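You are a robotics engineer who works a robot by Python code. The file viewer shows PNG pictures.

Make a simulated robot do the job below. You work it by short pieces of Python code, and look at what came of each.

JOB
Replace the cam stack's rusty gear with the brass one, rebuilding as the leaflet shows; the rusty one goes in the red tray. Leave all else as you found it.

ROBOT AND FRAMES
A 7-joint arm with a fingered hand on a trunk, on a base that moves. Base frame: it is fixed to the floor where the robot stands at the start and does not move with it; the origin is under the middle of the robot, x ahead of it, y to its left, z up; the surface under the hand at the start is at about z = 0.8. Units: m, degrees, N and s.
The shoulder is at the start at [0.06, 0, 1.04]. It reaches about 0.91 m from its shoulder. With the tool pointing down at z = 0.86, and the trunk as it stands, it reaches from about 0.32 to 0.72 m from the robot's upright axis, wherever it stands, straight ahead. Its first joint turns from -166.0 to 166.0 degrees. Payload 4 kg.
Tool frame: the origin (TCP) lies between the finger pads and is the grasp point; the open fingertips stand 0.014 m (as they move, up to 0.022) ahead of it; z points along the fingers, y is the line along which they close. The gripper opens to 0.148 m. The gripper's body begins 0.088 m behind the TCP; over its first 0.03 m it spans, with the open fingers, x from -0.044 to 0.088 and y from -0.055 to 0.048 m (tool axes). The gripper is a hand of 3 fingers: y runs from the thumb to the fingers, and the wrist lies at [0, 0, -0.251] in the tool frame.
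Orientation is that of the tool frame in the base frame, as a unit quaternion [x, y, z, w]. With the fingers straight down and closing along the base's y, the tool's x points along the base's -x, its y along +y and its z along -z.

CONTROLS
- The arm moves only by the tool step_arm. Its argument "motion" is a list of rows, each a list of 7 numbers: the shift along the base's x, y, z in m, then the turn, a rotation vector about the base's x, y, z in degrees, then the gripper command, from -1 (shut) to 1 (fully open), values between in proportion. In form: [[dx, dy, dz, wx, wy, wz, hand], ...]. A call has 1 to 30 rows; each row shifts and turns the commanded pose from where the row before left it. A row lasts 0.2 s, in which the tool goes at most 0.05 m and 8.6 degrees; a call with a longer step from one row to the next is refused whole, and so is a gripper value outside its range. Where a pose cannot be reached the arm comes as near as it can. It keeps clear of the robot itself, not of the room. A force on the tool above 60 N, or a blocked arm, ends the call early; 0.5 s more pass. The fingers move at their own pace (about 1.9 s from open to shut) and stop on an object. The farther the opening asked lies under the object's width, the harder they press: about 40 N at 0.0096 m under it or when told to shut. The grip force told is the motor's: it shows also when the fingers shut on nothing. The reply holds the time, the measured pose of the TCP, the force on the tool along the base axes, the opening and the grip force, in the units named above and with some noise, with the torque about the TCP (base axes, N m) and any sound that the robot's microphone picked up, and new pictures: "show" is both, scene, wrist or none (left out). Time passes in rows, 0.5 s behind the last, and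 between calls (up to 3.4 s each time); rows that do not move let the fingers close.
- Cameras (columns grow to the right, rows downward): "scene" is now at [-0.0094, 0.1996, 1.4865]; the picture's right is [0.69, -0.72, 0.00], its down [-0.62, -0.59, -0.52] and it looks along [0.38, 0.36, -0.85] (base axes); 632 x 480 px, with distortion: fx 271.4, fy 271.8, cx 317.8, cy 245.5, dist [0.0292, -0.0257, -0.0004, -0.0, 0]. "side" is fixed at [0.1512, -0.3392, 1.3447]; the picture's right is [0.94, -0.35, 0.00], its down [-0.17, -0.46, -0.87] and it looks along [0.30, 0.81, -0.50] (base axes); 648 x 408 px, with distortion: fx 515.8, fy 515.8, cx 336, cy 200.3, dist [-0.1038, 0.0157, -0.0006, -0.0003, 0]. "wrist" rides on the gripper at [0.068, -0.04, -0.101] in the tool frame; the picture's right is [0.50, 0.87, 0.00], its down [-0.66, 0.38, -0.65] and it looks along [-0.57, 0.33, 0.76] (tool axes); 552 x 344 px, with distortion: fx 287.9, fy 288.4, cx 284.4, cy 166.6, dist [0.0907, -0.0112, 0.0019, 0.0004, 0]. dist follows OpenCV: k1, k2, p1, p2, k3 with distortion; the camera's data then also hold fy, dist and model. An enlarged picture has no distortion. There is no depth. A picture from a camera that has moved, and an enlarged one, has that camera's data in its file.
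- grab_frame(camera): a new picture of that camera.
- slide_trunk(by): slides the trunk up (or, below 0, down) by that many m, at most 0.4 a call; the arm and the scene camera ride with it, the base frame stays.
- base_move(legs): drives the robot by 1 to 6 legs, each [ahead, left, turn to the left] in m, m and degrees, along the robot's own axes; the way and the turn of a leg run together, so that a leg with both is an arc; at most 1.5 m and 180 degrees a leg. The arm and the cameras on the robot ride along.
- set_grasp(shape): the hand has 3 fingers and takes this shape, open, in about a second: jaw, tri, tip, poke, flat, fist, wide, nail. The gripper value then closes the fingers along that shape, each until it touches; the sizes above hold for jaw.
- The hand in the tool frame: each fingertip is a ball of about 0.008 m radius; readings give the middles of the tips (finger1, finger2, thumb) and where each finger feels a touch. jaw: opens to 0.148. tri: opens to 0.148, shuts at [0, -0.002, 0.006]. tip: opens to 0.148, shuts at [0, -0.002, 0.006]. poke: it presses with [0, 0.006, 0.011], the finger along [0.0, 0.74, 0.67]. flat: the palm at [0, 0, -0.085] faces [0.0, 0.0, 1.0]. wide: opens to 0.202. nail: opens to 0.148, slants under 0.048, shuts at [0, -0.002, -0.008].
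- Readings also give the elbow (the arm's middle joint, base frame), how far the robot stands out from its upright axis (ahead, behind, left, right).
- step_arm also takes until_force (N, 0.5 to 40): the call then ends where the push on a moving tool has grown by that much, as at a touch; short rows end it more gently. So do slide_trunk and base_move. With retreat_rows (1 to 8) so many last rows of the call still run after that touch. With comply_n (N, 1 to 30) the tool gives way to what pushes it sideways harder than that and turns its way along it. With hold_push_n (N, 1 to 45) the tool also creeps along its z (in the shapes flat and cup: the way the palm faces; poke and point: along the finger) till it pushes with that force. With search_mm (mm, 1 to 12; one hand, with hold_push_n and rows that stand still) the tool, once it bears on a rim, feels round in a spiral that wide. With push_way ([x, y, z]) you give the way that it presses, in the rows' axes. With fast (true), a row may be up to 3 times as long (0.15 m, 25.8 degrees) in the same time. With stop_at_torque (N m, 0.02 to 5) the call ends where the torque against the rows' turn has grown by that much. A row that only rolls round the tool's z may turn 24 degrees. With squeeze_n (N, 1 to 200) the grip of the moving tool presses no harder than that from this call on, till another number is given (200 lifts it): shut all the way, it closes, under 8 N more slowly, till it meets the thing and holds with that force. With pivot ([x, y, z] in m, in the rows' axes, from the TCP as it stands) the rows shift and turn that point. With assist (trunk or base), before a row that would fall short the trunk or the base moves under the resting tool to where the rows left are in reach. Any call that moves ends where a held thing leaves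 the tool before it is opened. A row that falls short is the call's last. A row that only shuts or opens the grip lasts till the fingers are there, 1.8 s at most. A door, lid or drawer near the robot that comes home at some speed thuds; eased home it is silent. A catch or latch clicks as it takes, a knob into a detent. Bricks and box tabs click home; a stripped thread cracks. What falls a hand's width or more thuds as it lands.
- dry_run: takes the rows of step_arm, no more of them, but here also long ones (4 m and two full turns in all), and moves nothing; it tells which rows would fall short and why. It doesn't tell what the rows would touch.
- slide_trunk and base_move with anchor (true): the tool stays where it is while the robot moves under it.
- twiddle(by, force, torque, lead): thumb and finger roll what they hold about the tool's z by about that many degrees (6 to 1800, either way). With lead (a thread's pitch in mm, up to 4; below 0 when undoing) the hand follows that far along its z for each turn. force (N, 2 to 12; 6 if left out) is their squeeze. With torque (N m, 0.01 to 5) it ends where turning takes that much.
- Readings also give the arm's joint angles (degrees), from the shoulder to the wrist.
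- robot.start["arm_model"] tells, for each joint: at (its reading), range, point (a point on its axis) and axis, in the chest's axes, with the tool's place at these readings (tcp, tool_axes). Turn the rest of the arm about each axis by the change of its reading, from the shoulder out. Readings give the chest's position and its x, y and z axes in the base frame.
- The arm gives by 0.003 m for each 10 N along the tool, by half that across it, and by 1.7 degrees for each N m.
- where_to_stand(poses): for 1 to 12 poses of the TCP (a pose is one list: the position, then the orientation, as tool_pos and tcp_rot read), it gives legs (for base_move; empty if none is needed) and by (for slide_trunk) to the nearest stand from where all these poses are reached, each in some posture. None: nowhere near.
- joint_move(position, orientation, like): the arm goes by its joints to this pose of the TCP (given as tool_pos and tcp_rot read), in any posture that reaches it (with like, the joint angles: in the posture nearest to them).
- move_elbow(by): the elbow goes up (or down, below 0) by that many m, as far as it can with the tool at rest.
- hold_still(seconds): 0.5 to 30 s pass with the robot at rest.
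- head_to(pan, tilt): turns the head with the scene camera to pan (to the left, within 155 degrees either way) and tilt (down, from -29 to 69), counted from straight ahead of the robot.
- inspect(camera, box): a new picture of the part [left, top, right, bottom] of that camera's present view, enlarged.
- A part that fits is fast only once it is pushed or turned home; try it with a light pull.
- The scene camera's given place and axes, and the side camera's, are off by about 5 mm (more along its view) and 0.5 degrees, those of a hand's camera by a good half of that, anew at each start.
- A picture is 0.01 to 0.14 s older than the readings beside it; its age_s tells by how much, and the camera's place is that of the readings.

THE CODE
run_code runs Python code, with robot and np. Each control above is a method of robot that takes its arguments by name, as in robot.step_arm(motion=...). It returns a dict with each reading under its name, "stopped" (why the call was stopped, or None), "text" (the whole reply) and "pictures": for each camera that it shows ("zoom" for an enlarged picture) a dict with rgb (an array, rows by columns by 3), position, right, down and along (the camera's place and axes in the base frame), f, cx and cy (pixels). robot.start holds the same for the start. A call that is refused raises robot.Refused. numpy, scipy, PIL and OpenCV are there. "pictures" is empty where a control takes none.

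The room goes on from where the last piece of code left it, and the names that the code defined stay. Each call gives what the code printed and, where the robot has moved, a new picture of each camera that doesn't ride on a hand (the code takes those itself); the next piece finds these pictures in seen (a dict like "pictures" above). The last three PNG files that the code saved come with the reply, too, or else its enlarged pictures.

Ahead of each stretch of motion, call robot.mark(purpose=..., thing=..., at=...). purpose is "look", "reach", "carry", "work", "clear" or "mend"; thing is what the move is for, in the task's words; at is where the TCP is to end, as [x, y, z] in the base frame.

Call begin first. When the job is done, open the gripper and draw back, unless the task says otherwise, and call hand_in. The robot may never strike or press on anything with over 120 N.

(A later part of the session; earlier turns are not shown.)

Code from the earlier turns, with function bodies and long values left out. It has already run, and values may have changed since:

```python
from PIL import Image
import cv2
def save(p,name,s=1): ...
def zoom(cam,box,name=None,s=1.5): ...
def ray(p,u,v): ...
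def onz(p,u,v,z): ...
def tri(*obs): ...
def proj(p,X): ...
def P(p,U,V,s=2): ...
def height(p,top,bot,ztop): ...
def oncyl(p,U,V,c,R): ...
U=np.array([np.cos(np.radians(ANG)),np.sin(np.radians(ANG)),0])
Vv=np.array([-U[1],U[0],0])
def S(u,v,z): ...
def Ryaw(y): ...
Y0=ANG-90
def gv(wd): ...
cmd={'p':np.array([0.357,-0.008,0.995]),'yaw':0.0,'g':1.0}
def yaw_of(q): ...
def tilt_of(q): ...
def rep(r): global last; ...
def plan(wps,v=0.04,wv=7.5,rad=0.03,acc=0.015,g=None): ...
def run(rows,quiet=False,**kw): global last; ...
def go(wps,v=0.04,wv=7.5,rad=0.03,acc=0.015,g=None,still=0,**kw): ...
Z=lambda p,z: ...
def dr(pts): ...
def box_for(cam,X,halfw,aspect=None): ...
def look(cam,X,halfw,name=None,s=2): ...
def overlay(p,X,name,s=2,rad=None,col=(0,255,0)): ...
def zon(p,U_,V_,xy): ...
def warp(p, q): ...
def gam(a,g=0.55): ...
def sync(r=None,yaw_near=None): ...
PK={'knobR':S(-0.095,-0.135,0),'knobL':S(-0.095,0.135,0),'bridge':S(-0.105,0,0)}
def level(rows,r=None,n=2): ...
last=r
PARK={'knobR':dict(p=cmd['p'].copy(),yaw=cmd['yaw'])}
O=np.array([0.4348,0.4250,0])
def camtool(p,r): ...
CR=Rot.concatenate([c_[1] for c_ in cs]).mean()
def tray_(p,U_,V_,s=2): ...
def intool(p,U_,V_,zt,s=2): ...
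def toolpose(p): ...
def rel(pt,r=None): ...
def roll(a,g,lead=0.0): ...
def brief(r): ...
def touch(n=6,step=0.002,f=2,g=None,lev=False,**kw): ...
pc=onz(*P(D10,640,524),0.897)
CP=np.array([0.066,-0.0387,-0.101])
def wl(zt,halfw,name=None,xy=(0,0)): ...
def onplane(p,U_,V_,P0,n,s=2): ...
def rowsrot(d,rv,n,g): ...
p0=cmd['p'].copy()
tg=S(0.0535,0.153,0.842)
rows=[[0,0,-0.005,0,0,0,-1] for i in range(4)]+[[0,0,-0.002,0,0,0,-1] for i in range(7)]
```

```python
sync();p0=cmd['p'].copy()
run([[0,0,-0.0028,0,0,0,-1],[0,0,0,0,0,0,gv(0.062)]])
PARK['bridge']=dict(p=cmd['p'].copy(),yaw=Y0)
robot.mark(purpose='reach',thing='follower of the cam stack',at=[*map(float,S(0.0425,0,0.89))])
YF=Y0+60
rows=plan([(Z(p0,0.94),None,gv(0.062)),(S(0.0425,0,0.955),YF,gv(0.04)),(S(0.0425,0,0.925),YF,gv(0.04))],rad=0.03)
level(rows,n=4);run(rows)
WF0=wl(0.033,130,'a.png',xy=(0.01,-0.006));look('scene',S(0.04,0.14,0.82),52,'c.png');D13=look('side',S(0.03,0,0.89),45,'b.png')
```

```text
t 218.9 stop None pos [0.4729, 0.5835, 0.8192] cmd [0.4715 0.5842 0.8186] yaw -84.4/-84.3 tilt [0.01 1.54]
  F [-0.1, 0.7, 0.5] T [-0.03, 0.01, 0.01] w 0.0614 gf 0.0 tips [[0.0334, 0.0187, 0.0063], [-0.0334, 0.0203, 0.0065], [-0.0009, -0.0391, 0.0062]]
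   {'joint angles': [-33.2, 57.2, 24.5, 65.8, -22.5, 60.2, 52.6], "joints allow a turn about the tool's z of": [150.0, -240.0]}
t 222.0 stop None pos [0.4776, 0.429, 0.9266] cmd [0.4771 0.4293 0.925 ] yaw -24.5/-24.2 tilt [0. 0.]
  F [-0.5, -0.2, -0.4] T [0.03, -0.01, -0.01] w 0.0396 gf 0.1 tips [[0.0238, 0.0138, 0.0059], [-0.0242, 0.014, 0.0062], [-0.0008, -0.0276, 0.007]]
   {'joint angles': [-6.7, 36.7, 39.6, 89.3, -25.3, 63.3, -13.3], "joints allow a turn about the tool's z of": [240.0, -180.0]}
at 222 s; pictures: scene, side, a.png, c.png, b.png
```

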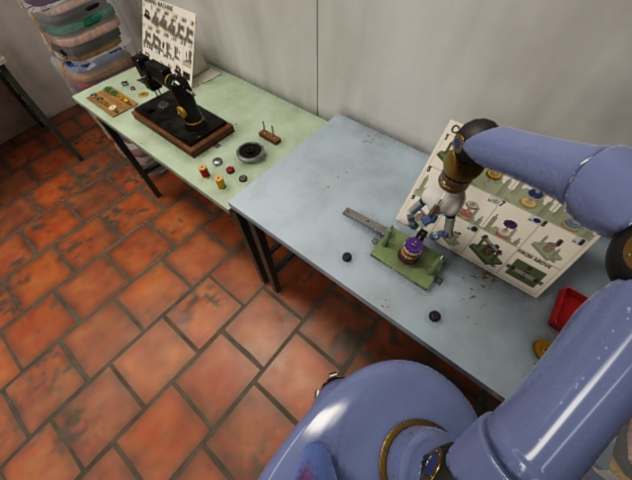

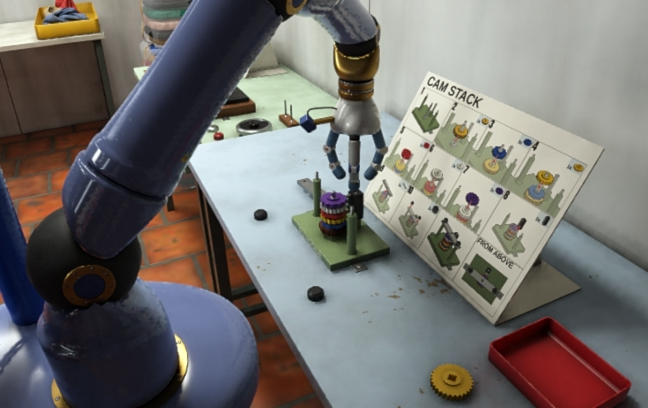

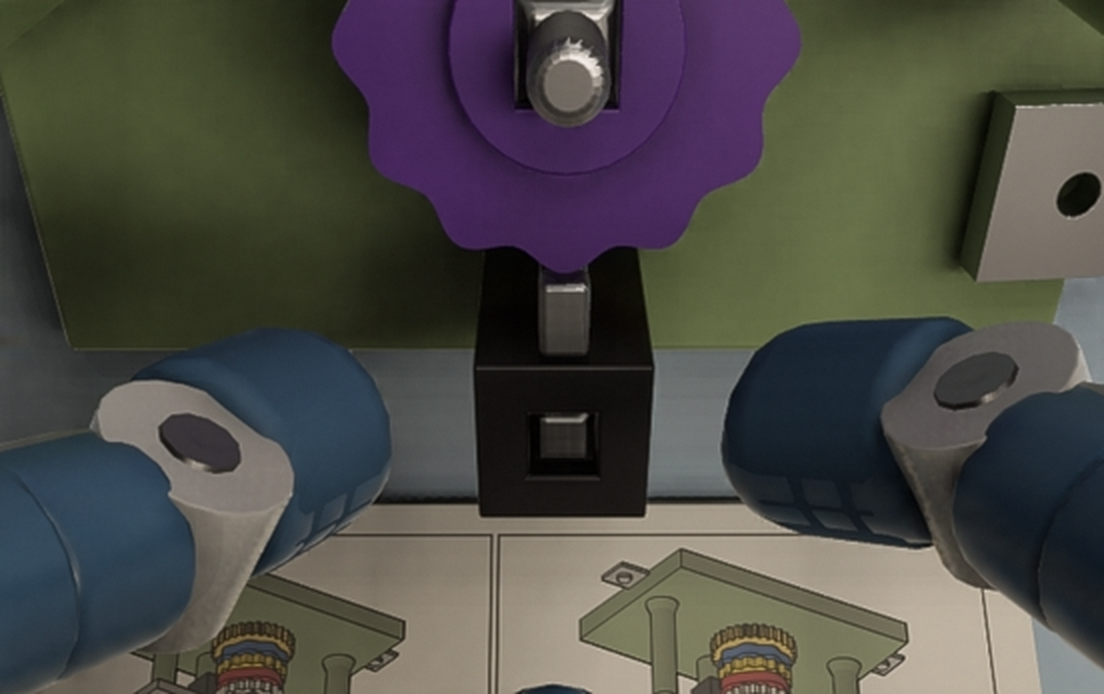

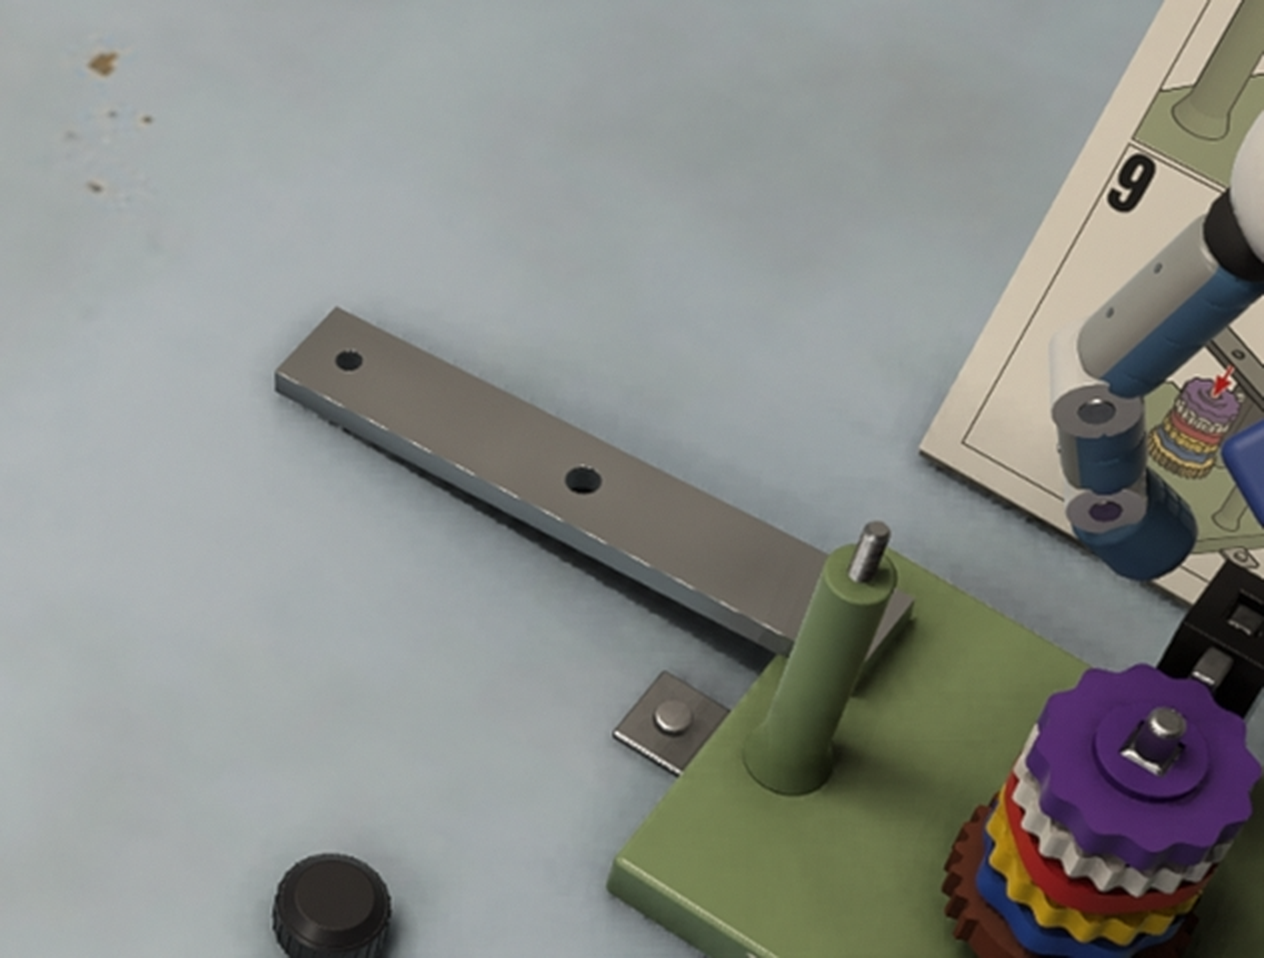

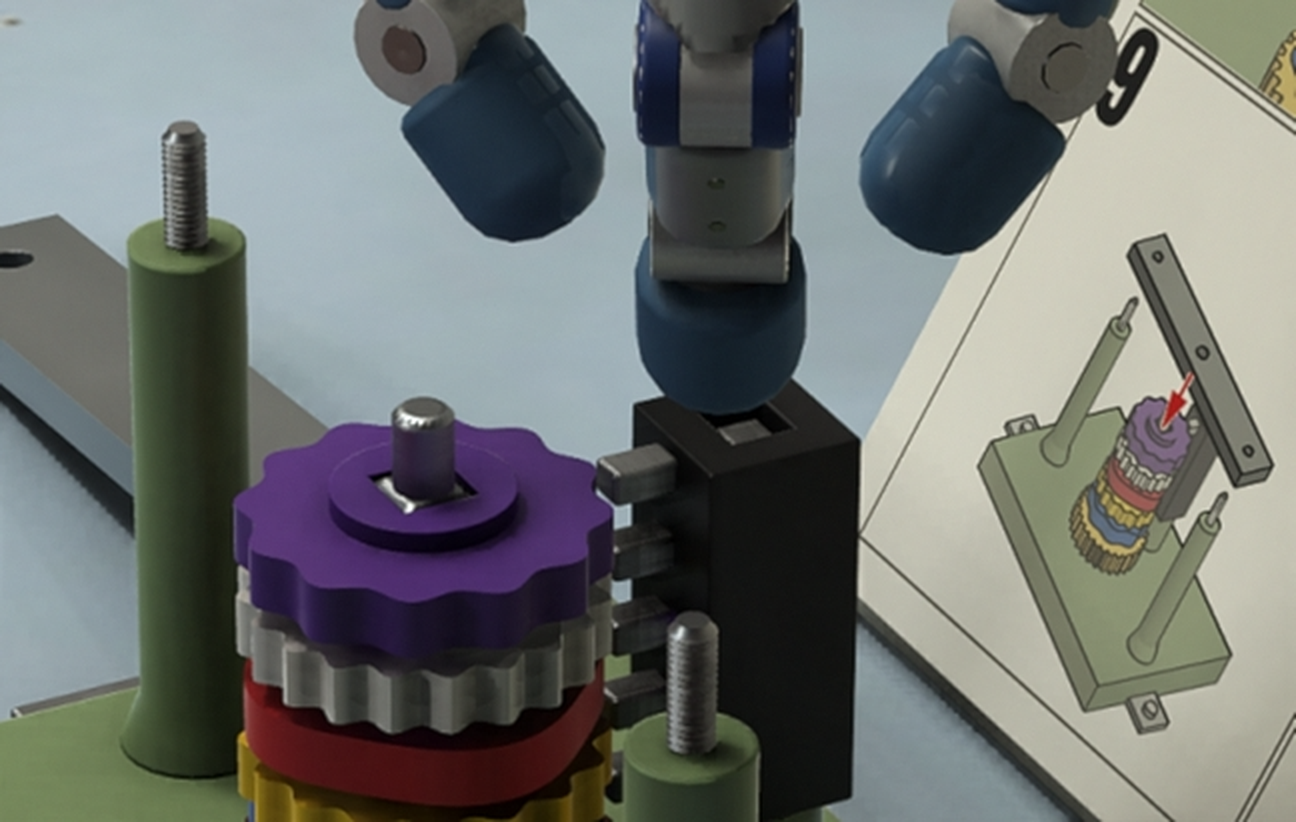

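```python
def quad(p,cs,zt):
    A=np.array([intool(p,*c,zt) for c in cs]);sides=[np.linalg.norm(A[(i+1)%4]-A[i]) for i in range(4)]
    an=np.array([np.arctan2(*(A[(i+1)%4]-A[i])[[1,0]]) for i in range(4)]);a=np.degrees(np.angle(np.exp(4j*an).mean())/4)
    return A.mean(0),a,np.round(sides,5)
def toworld(pt,r=None): r=r or last;return np.array(r['tool_pos'])+rel(pt,r)
def uv(X): return np.array([(X-O)@U,(X-O)@Vv,X[2]])
fc=[(474,366),(654,368),(646,517),(480,517)]
for zt in (0.033,0.035,0.037):
    q=quad(WF0,fc,zt);print(zt,q,uv(toworld(q[0])),'pin',uv(toworld(intool(WF0,567,85,zt-0.0127))))
print('hole',quad(WF0,[(526,411),(602,412),(600,479),(527,478)],0.035),'post',quad(WF0,[(539,421),(588,421),(587,459),(540,459)],0.039))
print('pin top z (side)',zon(D13,422,407,pc),'hub',zon(D13,423,487,pc),'sq',zon(D13,423,494,pc))
```

```text
0.033 (array([-0.0012,  0.0019,  0.033 ]), np.float64(-29.86525903477067), array([0.0211, 0.0208, 0.0213, 0.0211])) [0.045  0.0007 0.8936] pin [0.     0.0008 0.9063]
0.035 (array([-0.0022,  0.0025,  0.035 ]), np.float64(-29.865259034770656), array([0.0214, 0.0211, 0.0216, 0.0214])) [0.0462 0.0008 0.8916] pin [0.0006 0.0009 0.9043]
0.037 (array([-0.0032,  0.0032,  0.037 ]), np.float64(-29.865259034770656), array([0.0217, 0.0215, 0.0219, 0.0217])) [0.0474 0.0008 0.8896] pin [0.0011 0.0009 0.9023]
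hole (array([-0.0023,  0.0026,  0.035 ]), np.float64(-29.591521153567143), array([0.0093, 0.0095, 0.0093, 0.0095])) post (array([-0.0036,  0.0034,  0.039 ]), np.float64(-30.213727421889907), array([0.0062, 0.0055, 0.0061, 0.0055]))
pin top z (side) (array([0.4322, 0.4255, 0.8988]), np.float64(1.4994150682469836e-05)) hub (array([0.4323, 0.4255, 0.8873]), np.float64(0.00011090239259097457)) sq (array([0.4323, 0.4255, 0.8863]), np.float64(0.00010831914154892212))
at 222 s; pictures: none, as the robot has not moved
```

```python
YF=cmd['yaw']
tgt=cmd['p']+0.0008*Vv+np.array([0,0,0.8895-0.9262])
go([(Z(tgt,0.91),None),(tgt,None)],v=0.012,acc=0.005,g=gv(0.038))
r=run([[0,0,0,0,0,0,-1]]*3,squeeze_n=8)
WF1=wl(0.0,110,'a.png');D14=look('side',S(0.03,0,0.89),45,'b.png')
```

```text
t 223.4 stop None pos [0.4774, 0.4298, 0.89] cmd [0.477  0.4301 0.8883] yaw -24.6/-24.2 tilt [-0.16 -0.2 ]
  F [-0.4, -0.5, 0.2] T [0.03, -0.01, 0.0] w 0.038 gf 0.0 tips [[0.0231, 0.012, 0.0057], [-0.0235, 0.0137, 0.0054], [-0.0003, -0.0272, 0.0065]]
   {'joint angles': [-7.8, 39.5, 37.7, 91.6, -27.2, 58.5, -11.7], "joints allow a turn about the tool's z of": [240.0, -180.0]}
t 225.3 stop None pos [0.4779, 0.4299, 0.8898] cmd [0.477  0.4301 0.8883] yaw -24.6/-24.2 tilt [-0.16 -0.2 ]
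  F [1.8, -0.1, -0.3] T [0.04, -0.03, -0.02] w 0.0234 gf 7.0 tips [[0.0174, 0.0101, 0.0067], [-0.0172, 0.0102, 0.0052], [-0.0002, -0.019, 0.0054]]
   {'mean force': [0.78, -0.04, 0.19], 'touch': [[0.0127, 0.0056, 0.0059], [-0.0121, 0.0068, 0.0066], [0.0018, -0.0135, 0.0053]], 'joint angles': [-7.8, 39.5, 37.6, 91.6, -27.2, 58.4, -11.7], "joints allow a turn about the tool's z of": [240.0, -180.0]}
at 225 s; pictures: scene, side, a.png, b.png
```

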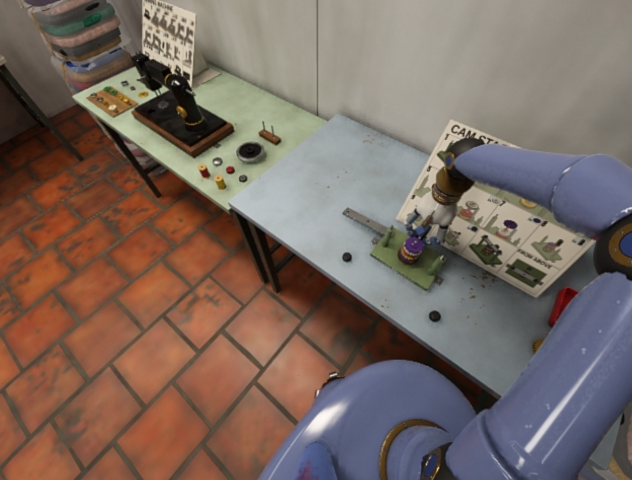

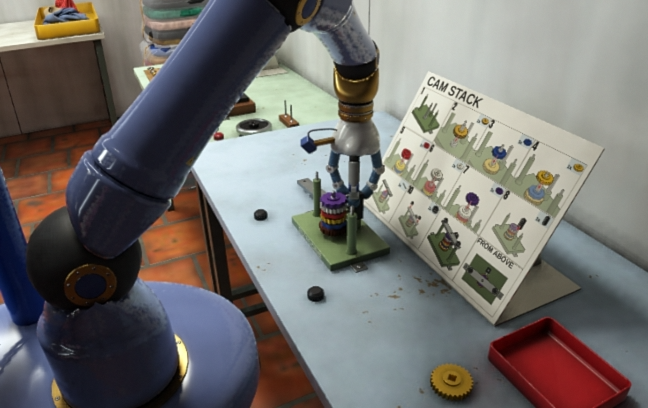

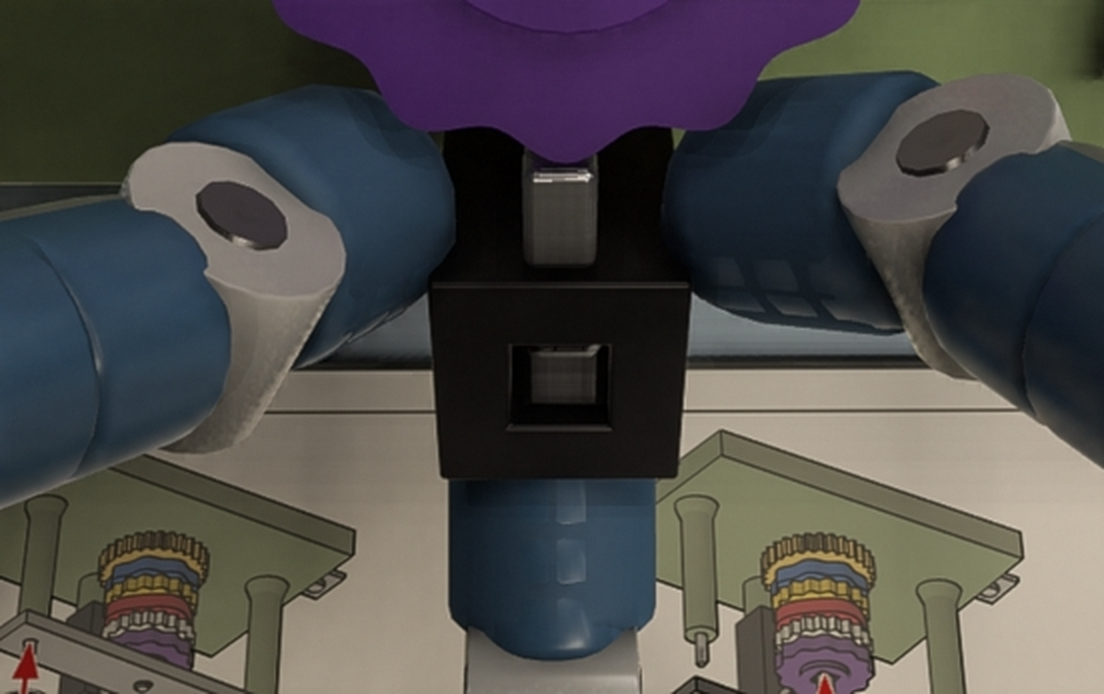

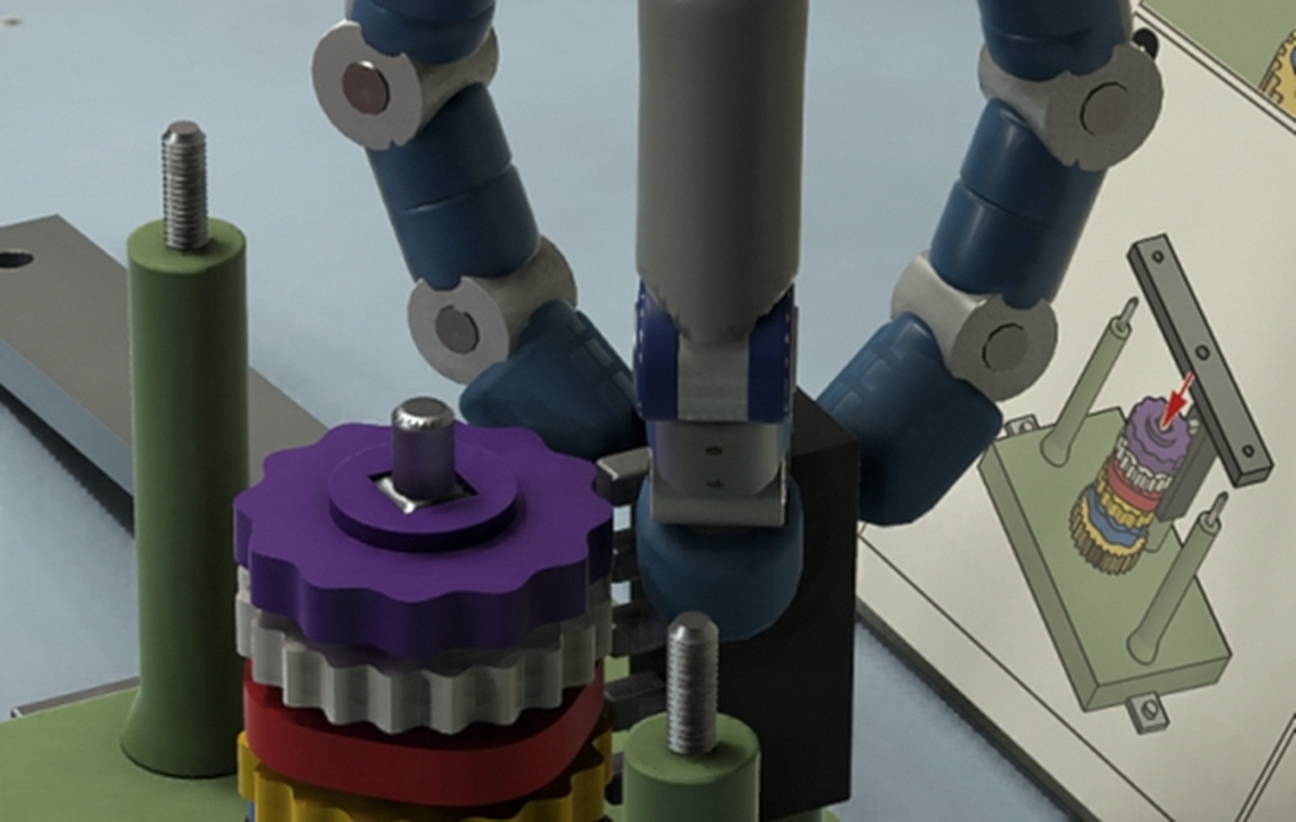

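```python
FO={'grip':dict(p=np.array(last['tool_pos']),cmd=cmd['p'].copy(),pic=WF1,r=last,side=D14)}
PK['fol']=S(-0.118,0.06,0)
robot.mark(purpose='carry',thing='follower of the cam stack',at=[*map(float,PK['fol'][:2]),0.853])
rows=[[0.0004,0,0.003,0,0,0,-1]]+[[0,0,0.005,0,0,0,-1]]*12
r=run(rows,until_force=5)
WF2=wl(0.0,110,'a.png');D15=look('side',S(0.03,0,0.92),50,'b.png');FO['up']=dict(pic=WF2,r=r,side=D15,cmd=cmd['p'].copy())
```

```text
t 228.4 stop None pos [0.4788, 0.4302, 0.9527] cmd [0.4774 0.4301 0.9513] yaw -24.6/-24.2 tilt [-0.16 -0.2 ]
  F [0.4, -0.1, 0.5] T [-0.03, -0.02, 0.0] w 0.0224 gf 7.8 tips [[0.0164, 0.0087, 0.0057], [-0.016, 0.0091, 0.0065], [-0.0002, -0.019, 0.0055]]
   {'touch': [[0.0127, 0.0053, 0.0067], [-0.0107, 0.0052, 0.0062], [0.0023, -0.0138, 0.0055]], 'joint angles': [-6.9, 34.9, 39.7, 86.9, -23.5, 66.8, -14.5], "joints allow a turn about the tool's z of": [210.0, -180.0]}
at 228 s; pictures: scene, side, a.png, b.png
```

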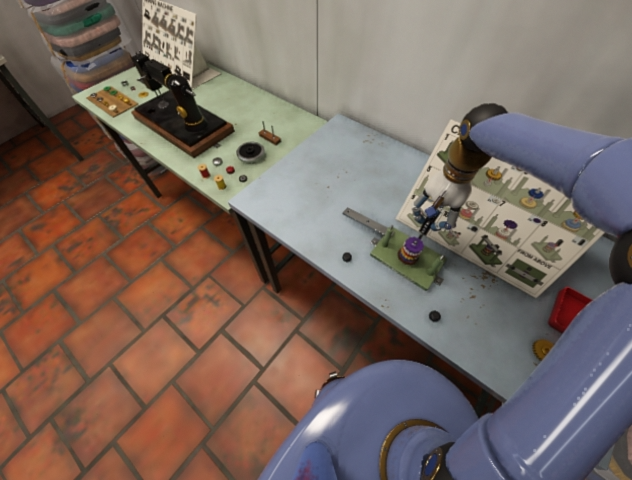

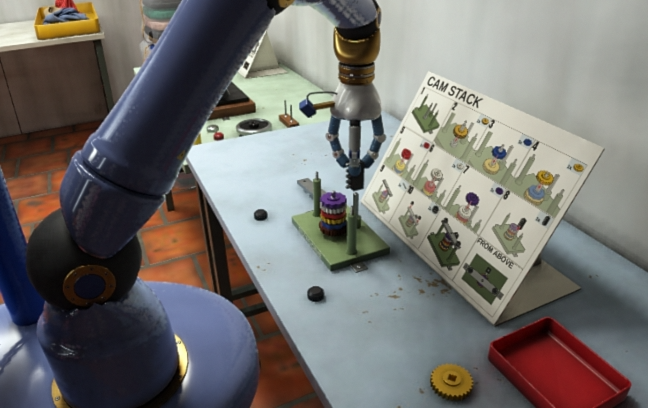

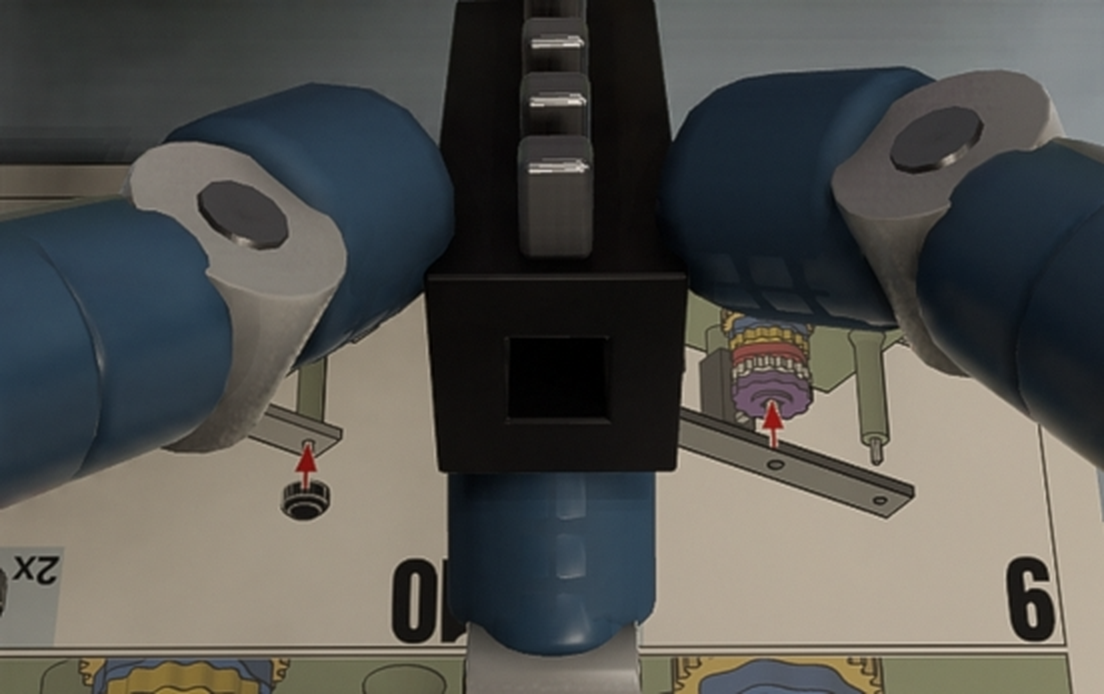

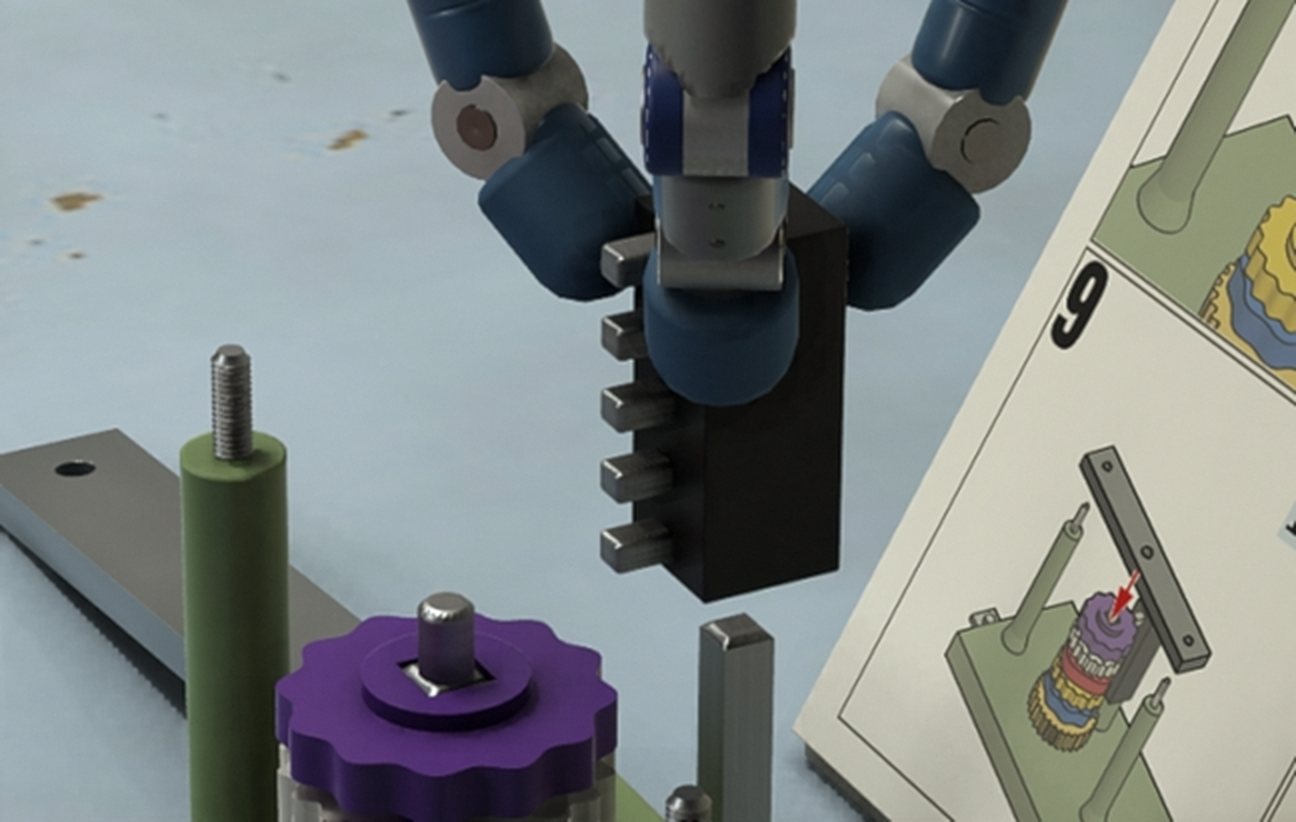

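```python
p0=cmd['p'].copy()
go([(Z(p0,0.985),None),(Z(PK['fol'],0.985),None),(Z(PK['fol'],0.859),None)],g=-1,rad=0.03)
r=touch(6,f=2)
WF3=wl(0.02,150,'a.png');D16=look('side',Z(PK['fol'],0.84),50,'b.png')
```

```text
t 231.0 stop None pos [0.3114, 0.4721, 0.8597] cmd [0.3114 0.4729 0.859 ] yaw -24.6/-24.2 tilt [-0.16 -0.2 ]
  F [0.0, 0.0, -0.2] T [-0.02, -0.03, 0.0] w 0.0224 gf 8.1 tips [[0.0164, 0.0087, 0.0057], [-0.016, 0.0091, 0.0065], [-0.0003, -0.0193, 0.0059]]
   {'touch': [[0.0144, 0.0048, 0.0058], [-0.0112, 0.0072, 0.0056], [0.0019, -0.014, 0.0048]], 'joint angles': [-19.5, 29.8, 39.9, 115.1, -27.0, 44.6, 10.0], "joints allow a turn about the tool's z of": [240.0, -210.0]}
t 232.7 stop stopped in row 6: the force on the tool changed by as much as was asked; the commanded pose now lies on the row's line, as far along as the tool got pos [0.3106, 0.4715, 0.8517] cmd [0.3114 0.4729 0.847 ] yaw -24.6/-24.2 tilt [-0.16 -0.2 ]
  F [-0.1, -0.1, 1.2] T [0.01, 0.0, -0.04] w 0.0227 gf 8.3 tips [[0.0164, 0.0087, 0.0057], [-0.016, 0.0091, 0.0065], [-0.0003, -0.0193, 0.0059]]
   {'touch': [[0.0139, 0.0057, 0.0058], [-0.0109, 0.0066, 0.0057], [0.0025, -0.014, 0.005]], 'joint angles': [-19.9, 30.5, 39.2, 115.4, -27.7, 43.6, 10.5], "joints allow a turn about the tool's z of": [240.0, -210.0], 'stopped in row 6': "the force on the tool changed by as much as was asked; the commanded pose now lies on the row's line, as far along as the tool got"}
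at 233 s; pictures: scene, side, a.png, b.png
```

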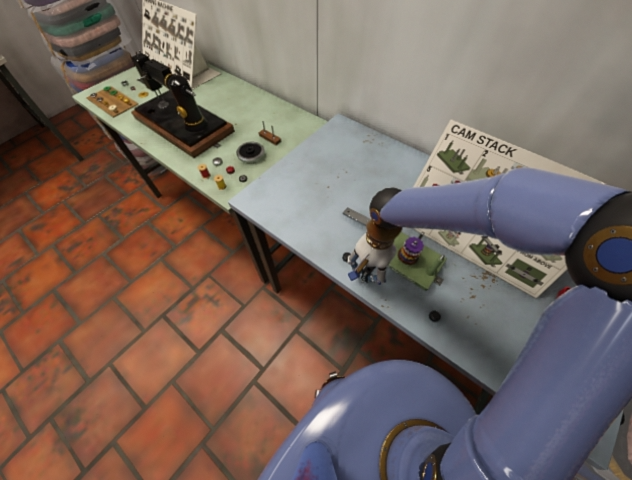

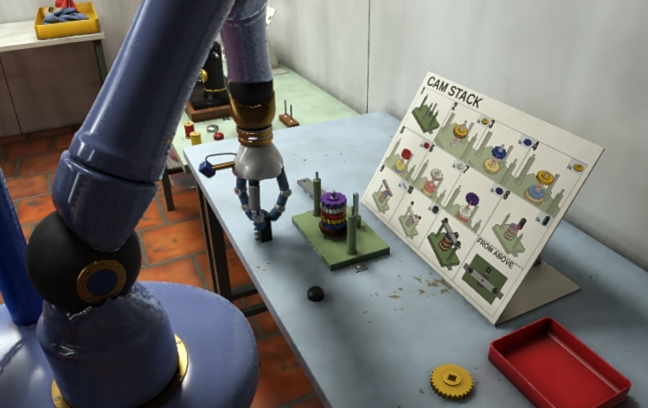

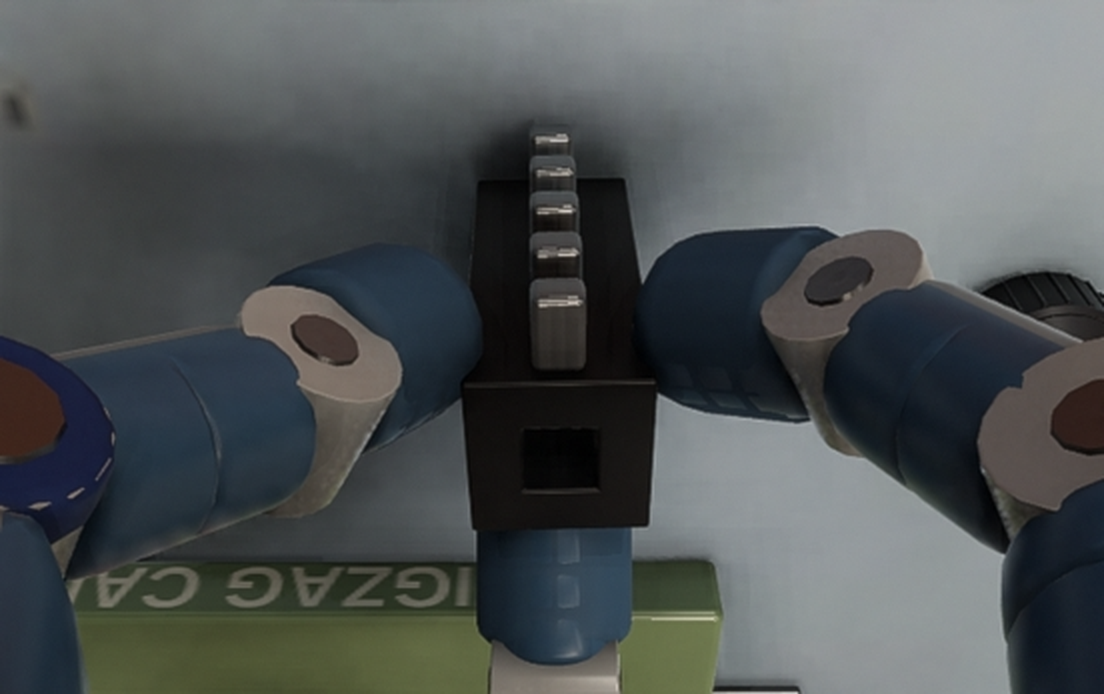

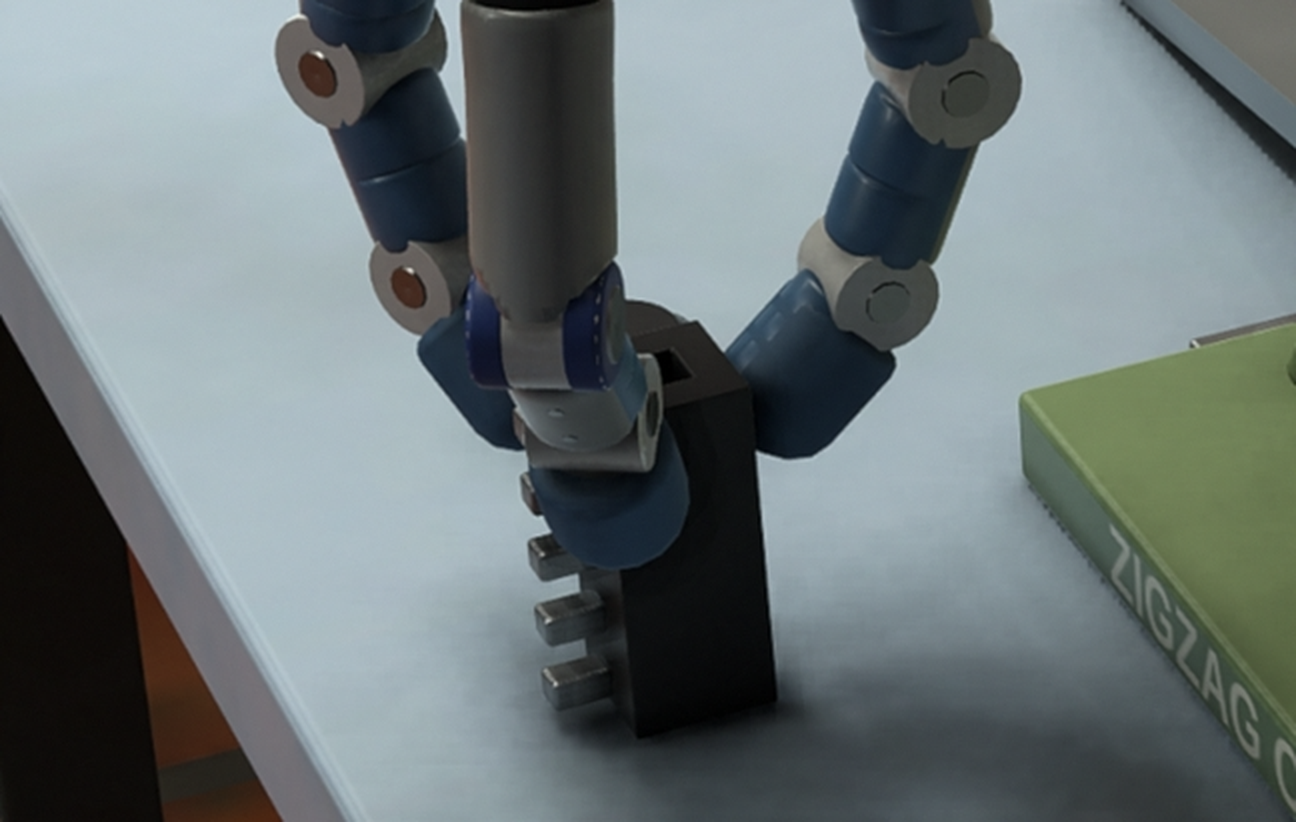

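```python
p0=cmd['p'].copy();PARK['fol']=dict(p=np.array(last['tool_pos']),cmd=p0.copy(),yaw=cmd['yaw'],pic=WF3)
robot.mark(purpose='clear',thing='follower of the cam stack',at=[*map(float,p0[:2]),0.9])
run([[0,0,0,0,0,0,gv(0.04)]],quiet=True)
O=np.array([0.4353,0.4255,0])
robot.mark(purpose='reach',thing='purple cam',at=[*map(float,S(0,0,0.8945))])
rows=plan([(Z(p0,0.895),None,gv(0.042)),(Z(p0,0.955),cmd['yaw']-15,gv(0.05)),(S(0,0,0.955),Y0+0.3,gv(0.062)),(S(0,0,0.922),Y0+0.3,gv(0.062))],rad=0.03)
run(rows)
WP0=wl(0.03,100,'a.png');look('scene',S(-0.05,0.05,0.82),60,'c.png');
```

```text
t 236.8 stop None pos [0.4378, 0.4249, 0.9218] cmd [0.4353 0.4255 0.922 ] yaw -84.1/-83.9 tilt [-0.07 -0.25]
  F [-0.4, -0.4, 0.3] T [0.01, -0.01, 0.0] w 0.0618 gf 0.2 tips [[0.0324, 0.0191, 0.0057], [-0.0326, 0.0193, 0.0059], [0.0007, -0.0392, 0.0061]]
   {'joint angles': [-15.7, 28.4, 26.9, 98.4, -15.0, 57.0, 42.2], "joints allow a turn about the tool's z of": [190.0, -250.0]}
at 237 s; pictures: scene, side, a.png, c.png
```

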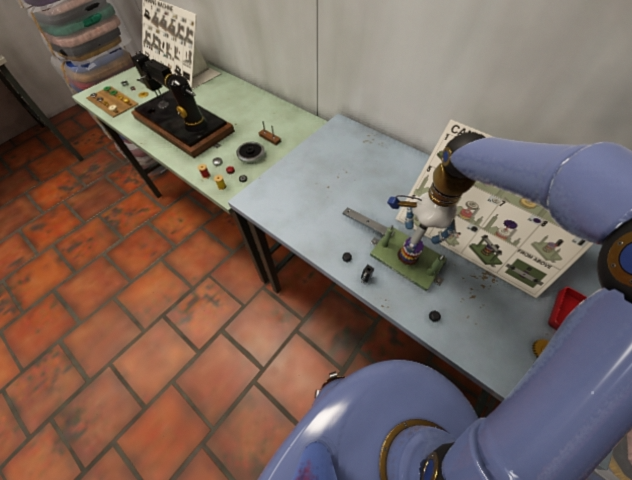

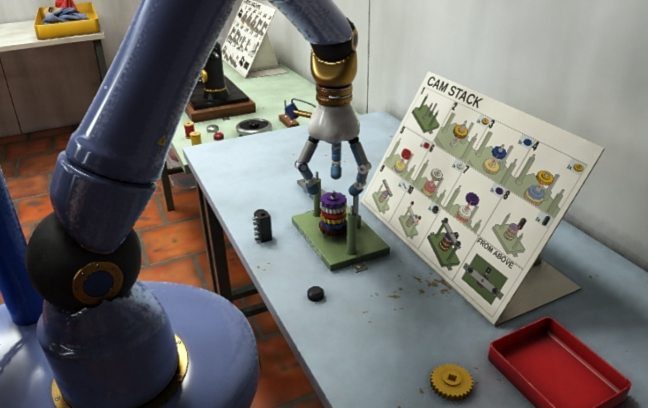

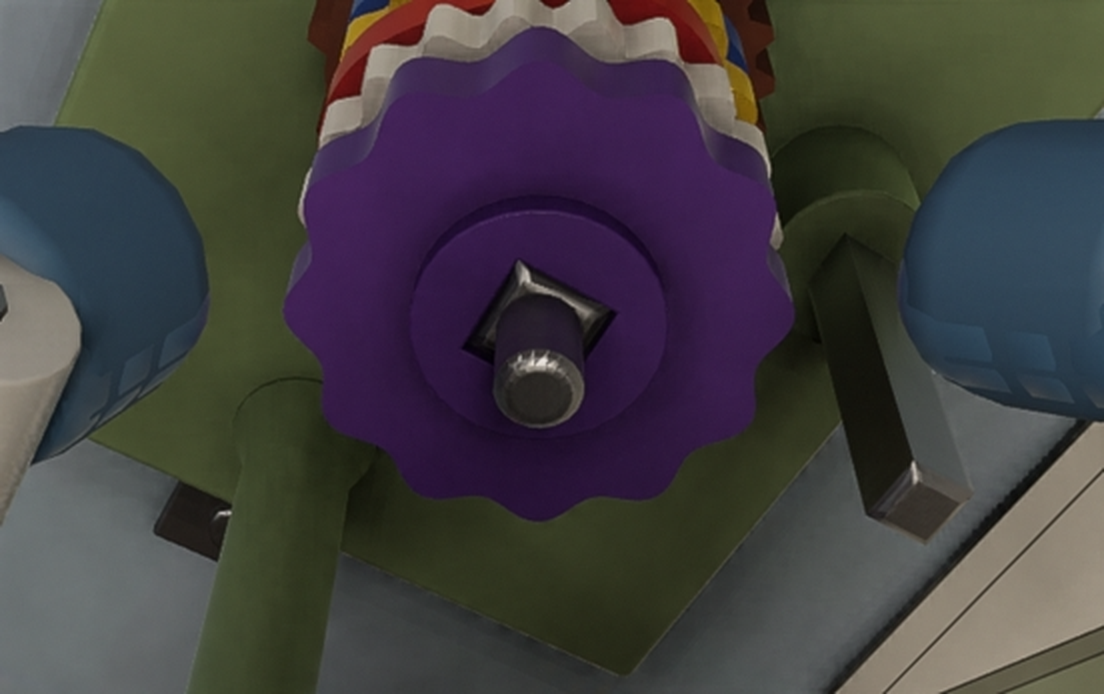

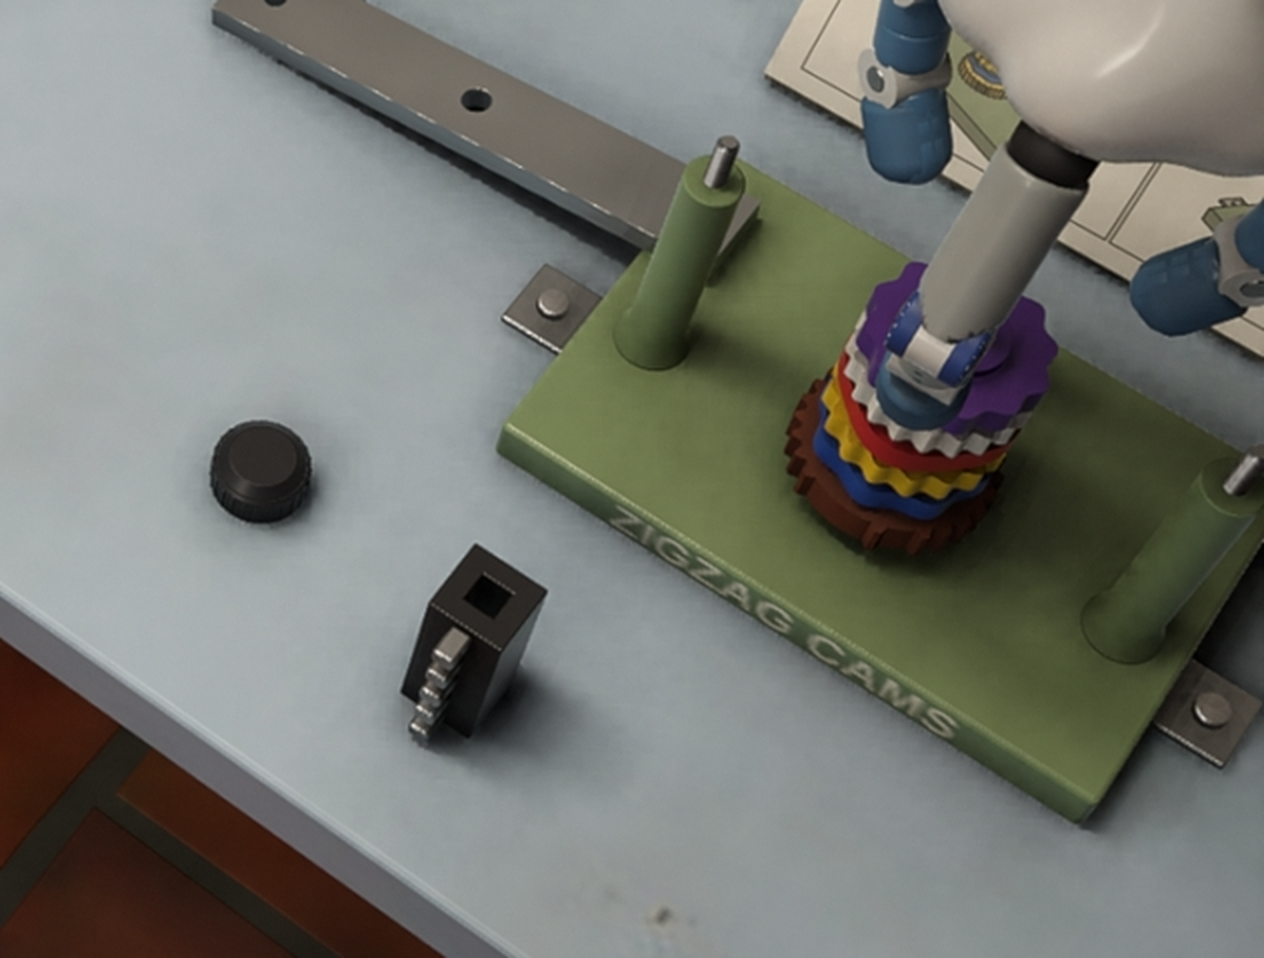

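```python
from scipy.ndimage import map_coordinates,gaussian_filter
from scipy.optimize import minimize
def t2px(p,X):
    c=CR.inv().apply(np.atleast_2d(X)-CP);return np.stack([p['cx']+p['f']*c[:,0]/c[:,2],p['cy']+p['f']*c[:,1]/c[:,2]],1)
def gradimg(p,sig=0.8):
    a=np.sqrt(p['rgb'].astype(float)+4);return [gaussian_filter(a[...,k],sig) for k in range(3)]
def edge(p,G,X,N,e=0.00012):
    a=t2px(p,X+N*e);b=t2px(p,X-N*e)
    return np.sqrt(sum((map_coordinates(g,[a[:,1],a[:,0]],order=1,mode='nearest')-map_coordinates(g,[b[:,1],b[:,0]],order=1,mode='nearest'))**2 for g in G))
def circ(c,R,n=120):
    t=np.linspace(0,2*np.pi,n,endpoint=False);N=np.stack([np.cos(t),np.sin(t),0*t],1);return np.array(c)+R*N,N
def sq(c,a,side,n=15):
    X=[];N=[]
    for k in range(4):
        t=np.radians(a)+k*np.pi/2;nn=np.array([np.cos(t),np.sin(t),0]);tt=np.array([-nn[1],nn[0],0])
        for s_ in np.linspace(-0.45,0.45,n): X.append(np.array(c)+nn*side/2+tt*side*s_);N.append(nn)
    return np.array(X),np.array(N)
HUBR=0.012;HOLE=0.0108
def draw(p,sets,name,s=2,g=0.7):
    im=cv2.resize(gam(p['rgb'],g),None,fx=s,fy=s,interpolation=cv2.INTER_CUBIC)
    for X in sets:
        for u,v in (t2px(p,X)+0.5)*s-0.5: cv2.circle(im,(int(round(u)),int(round(v))),1,(0,255,0),-1)
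    Image.fromarray(im).save(name)
def fitcam(p,zt,c0=(0,0),a0=0,rng=0.003,arng=6,name=None,wh=1.0):
    """hub circle + square hole on plane zt (tool frame): centre, angle, scale"""
    G=gradimg(p)
    def sc(q,e=0.00012):
        c=[q[0]/1e3,q[1]/1e3,zt];k=q[3]/100
        X,N=circ(c,HUBR*k);X2,N2=sq(c,q[2],HOLE*k)
        return -(np.mean(np.minimum(edge(p,G,X,N,e),1.2))+wh*np.mean(np.minimum(edge(p,G,X2,N2,e),1.2)))
    best=sorted((sc([x,y,a,100],0.00025),x,y,a) for x in 1e3*c0[0]+np.arange(-rng*1e3,rng*1e3+.1,0.35) for y in 1e3*c0[1]+np.arange(-rng*1e3,rng*1e3+.1,0.35) for a in a0+np.arange(-arng,arng+.1,4))[:4]
    rs=[minimize(sc,[b[1],b[2],b[3],100],method='Nelder-Mead',options=dict(initial_simplex=np.array([b[1],b[2],b[3],100])+np.vstack([np.zeros(4),np.diag([.2,.2,2,1.5])]),xatol=0.005,fatol=1e-4)) for b in best]
    o=min(rs,key=lambda r:r.fun);q=o.x;c=np.array([q[0]/1e3,q[1]/1e3,zt])
    if name: draw(p,[circ(c,HUBR*q[3]/100,60)[0],sq(c,q[2],HOLE*q[3]/100,6)[0]],name)
    return dict(c=c,a=q[2],k=q[3],score=-o.fun)
f=fitcam(WP0,0.0299,name='a.png');print(f)
print('pin',intool(WP0,540,390,0.0184),quad(WP0,[(519,259),(617,312),(560,402),(462,347)],0.0299))
print('hubR',np.linalg.norm(intool(WP0,411,320,0.0299)-intool(WP0,667,322,0.0299))/2,'camR',np.linalg.norm(intool(WP0,284,315,0.0329)-intool(WP0,794,315,0.0329))/2)
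print(uv(toworld(f['c'])),'post top',uv(toworld(intool(WP0,920,513,0.034))))
```

```text
{'c': array([ 0.0008, -0.0023,  0.0299]), 'a': np.float64(1.9977028678298274), 'k': np.float64(98.3459600153017), 'score': np.float64(1.687973850719947)}
pin [ 0.0015 -0.0024  0.0184] (array([ 0.0007, -0.0021,  0.0299]), np.float64(0.8360027574398036), array([0.0103, 0.0109, 0.0109, 0.0104]))
hubR 0.0117350376831238 camR 0.023848721641756044
[ 0.     -0.0001  0.8919] post top [ 0.0461 -0.001   0.8877]
at 237 s; pictures: a.png
```

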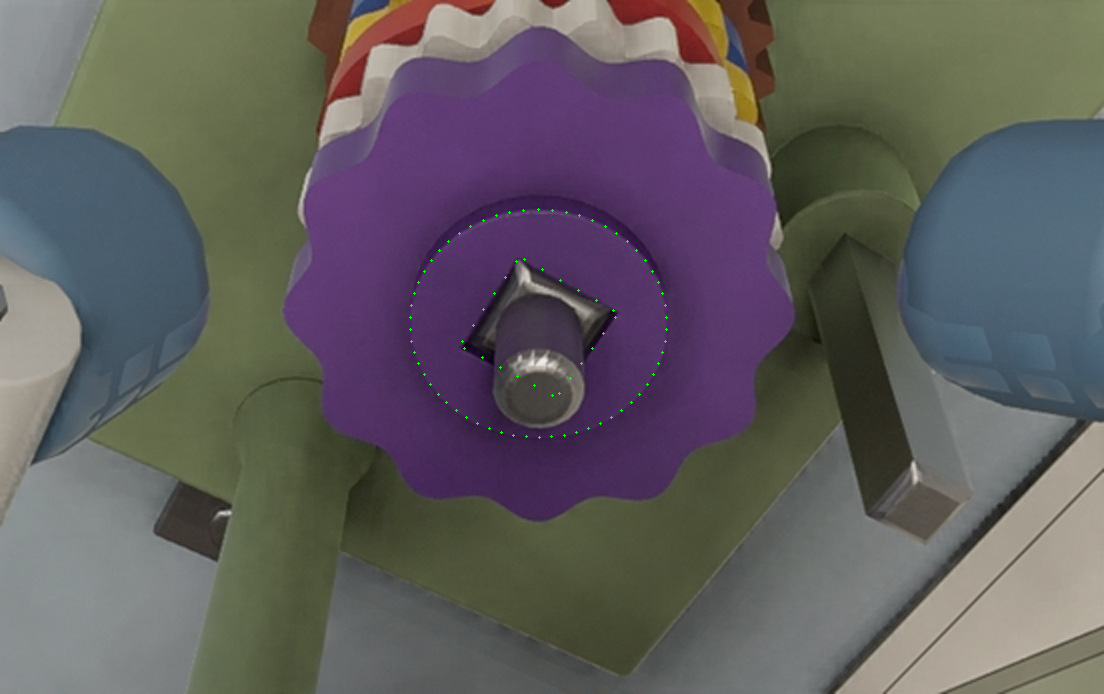

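```python
d=rel([0.0003,-0.002,0.0]);tgt=cmd['p']+d+np.array([0,0,-0.0288])
go([(tgt+np.array([0,0,0.016]),None),(tgt,None)],v=0.012,acc=0.005,g=gv(0.060))
r=run([[0,0,0,0,0,0,-1]]*3,squeeze_n=8)
WP1=wl(0.003,130,None);f=fitcam(WP1,0.0022,name='a.png');print(f);D17=look('side',S(0.0,0,0.89),45,'b.png')
```

```text
t 238.0 stop None pos [0.4342, 0.4251, 0.8934] cmd [0.4333 0.4256 0.8932] yaw -84.0/-83.9 tilt [-0.07 -0.25]
  F [0.2, -0.4, 0.2] T [-0.03, 0.02, -0.03] w 0.0605 gf 0.0 tips [[0.0324, 0.0191, 0.0057], [-0.0322, 0.019, 0.0056], [-0.0003, -0.0384, 0.0057]]
   {'joint angles': [-16.7, 30.4, 25.9, 100.8, -16.3, 52.6, 43.5], "joints allow a turn about the tool's z of": [190.0, -250.0]}
t 239.8 stop None pos [0.4341, 0.4252, 0.8936] cmd [0.4333 0.4256 0.8932] yaw -84.0/-83.9 tilt [ 0.01 -0.16]
  F [0.2, -0.6, -0.5] T [-0.01, -0.01, 0.0] w 0.0431 gf 8.2 tips [[0.0247, 0.0138, 0.0063], [-0.0258, 0.0145, 0.0045], [-0.0009, -0.0285, 0.0043]]
   {'mean force': [0.13, -0.01, -0.06], 'touch': [[0.0201, 0.0123, 0.0053], [-0.0198, 0.0124, 0.0045], [-0.0007, -0.0219, 0.0049]], 'joint angles': [-16.7, 30.4, 25.9, 100.9, -16.3, 52.6, 43.5], "joints allow a turn about the tool's z of": [190.0, -250.0]}
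{'c': array([-0.0006,  0.0012,  0.0022]), 'a': np.float64(3.323760993299671), 'k': np.float64(99.59118448671296), 'score': np.float64(1.5391768633093394)}
at 240 s; pictures: scene, side, a.png, b.png
```

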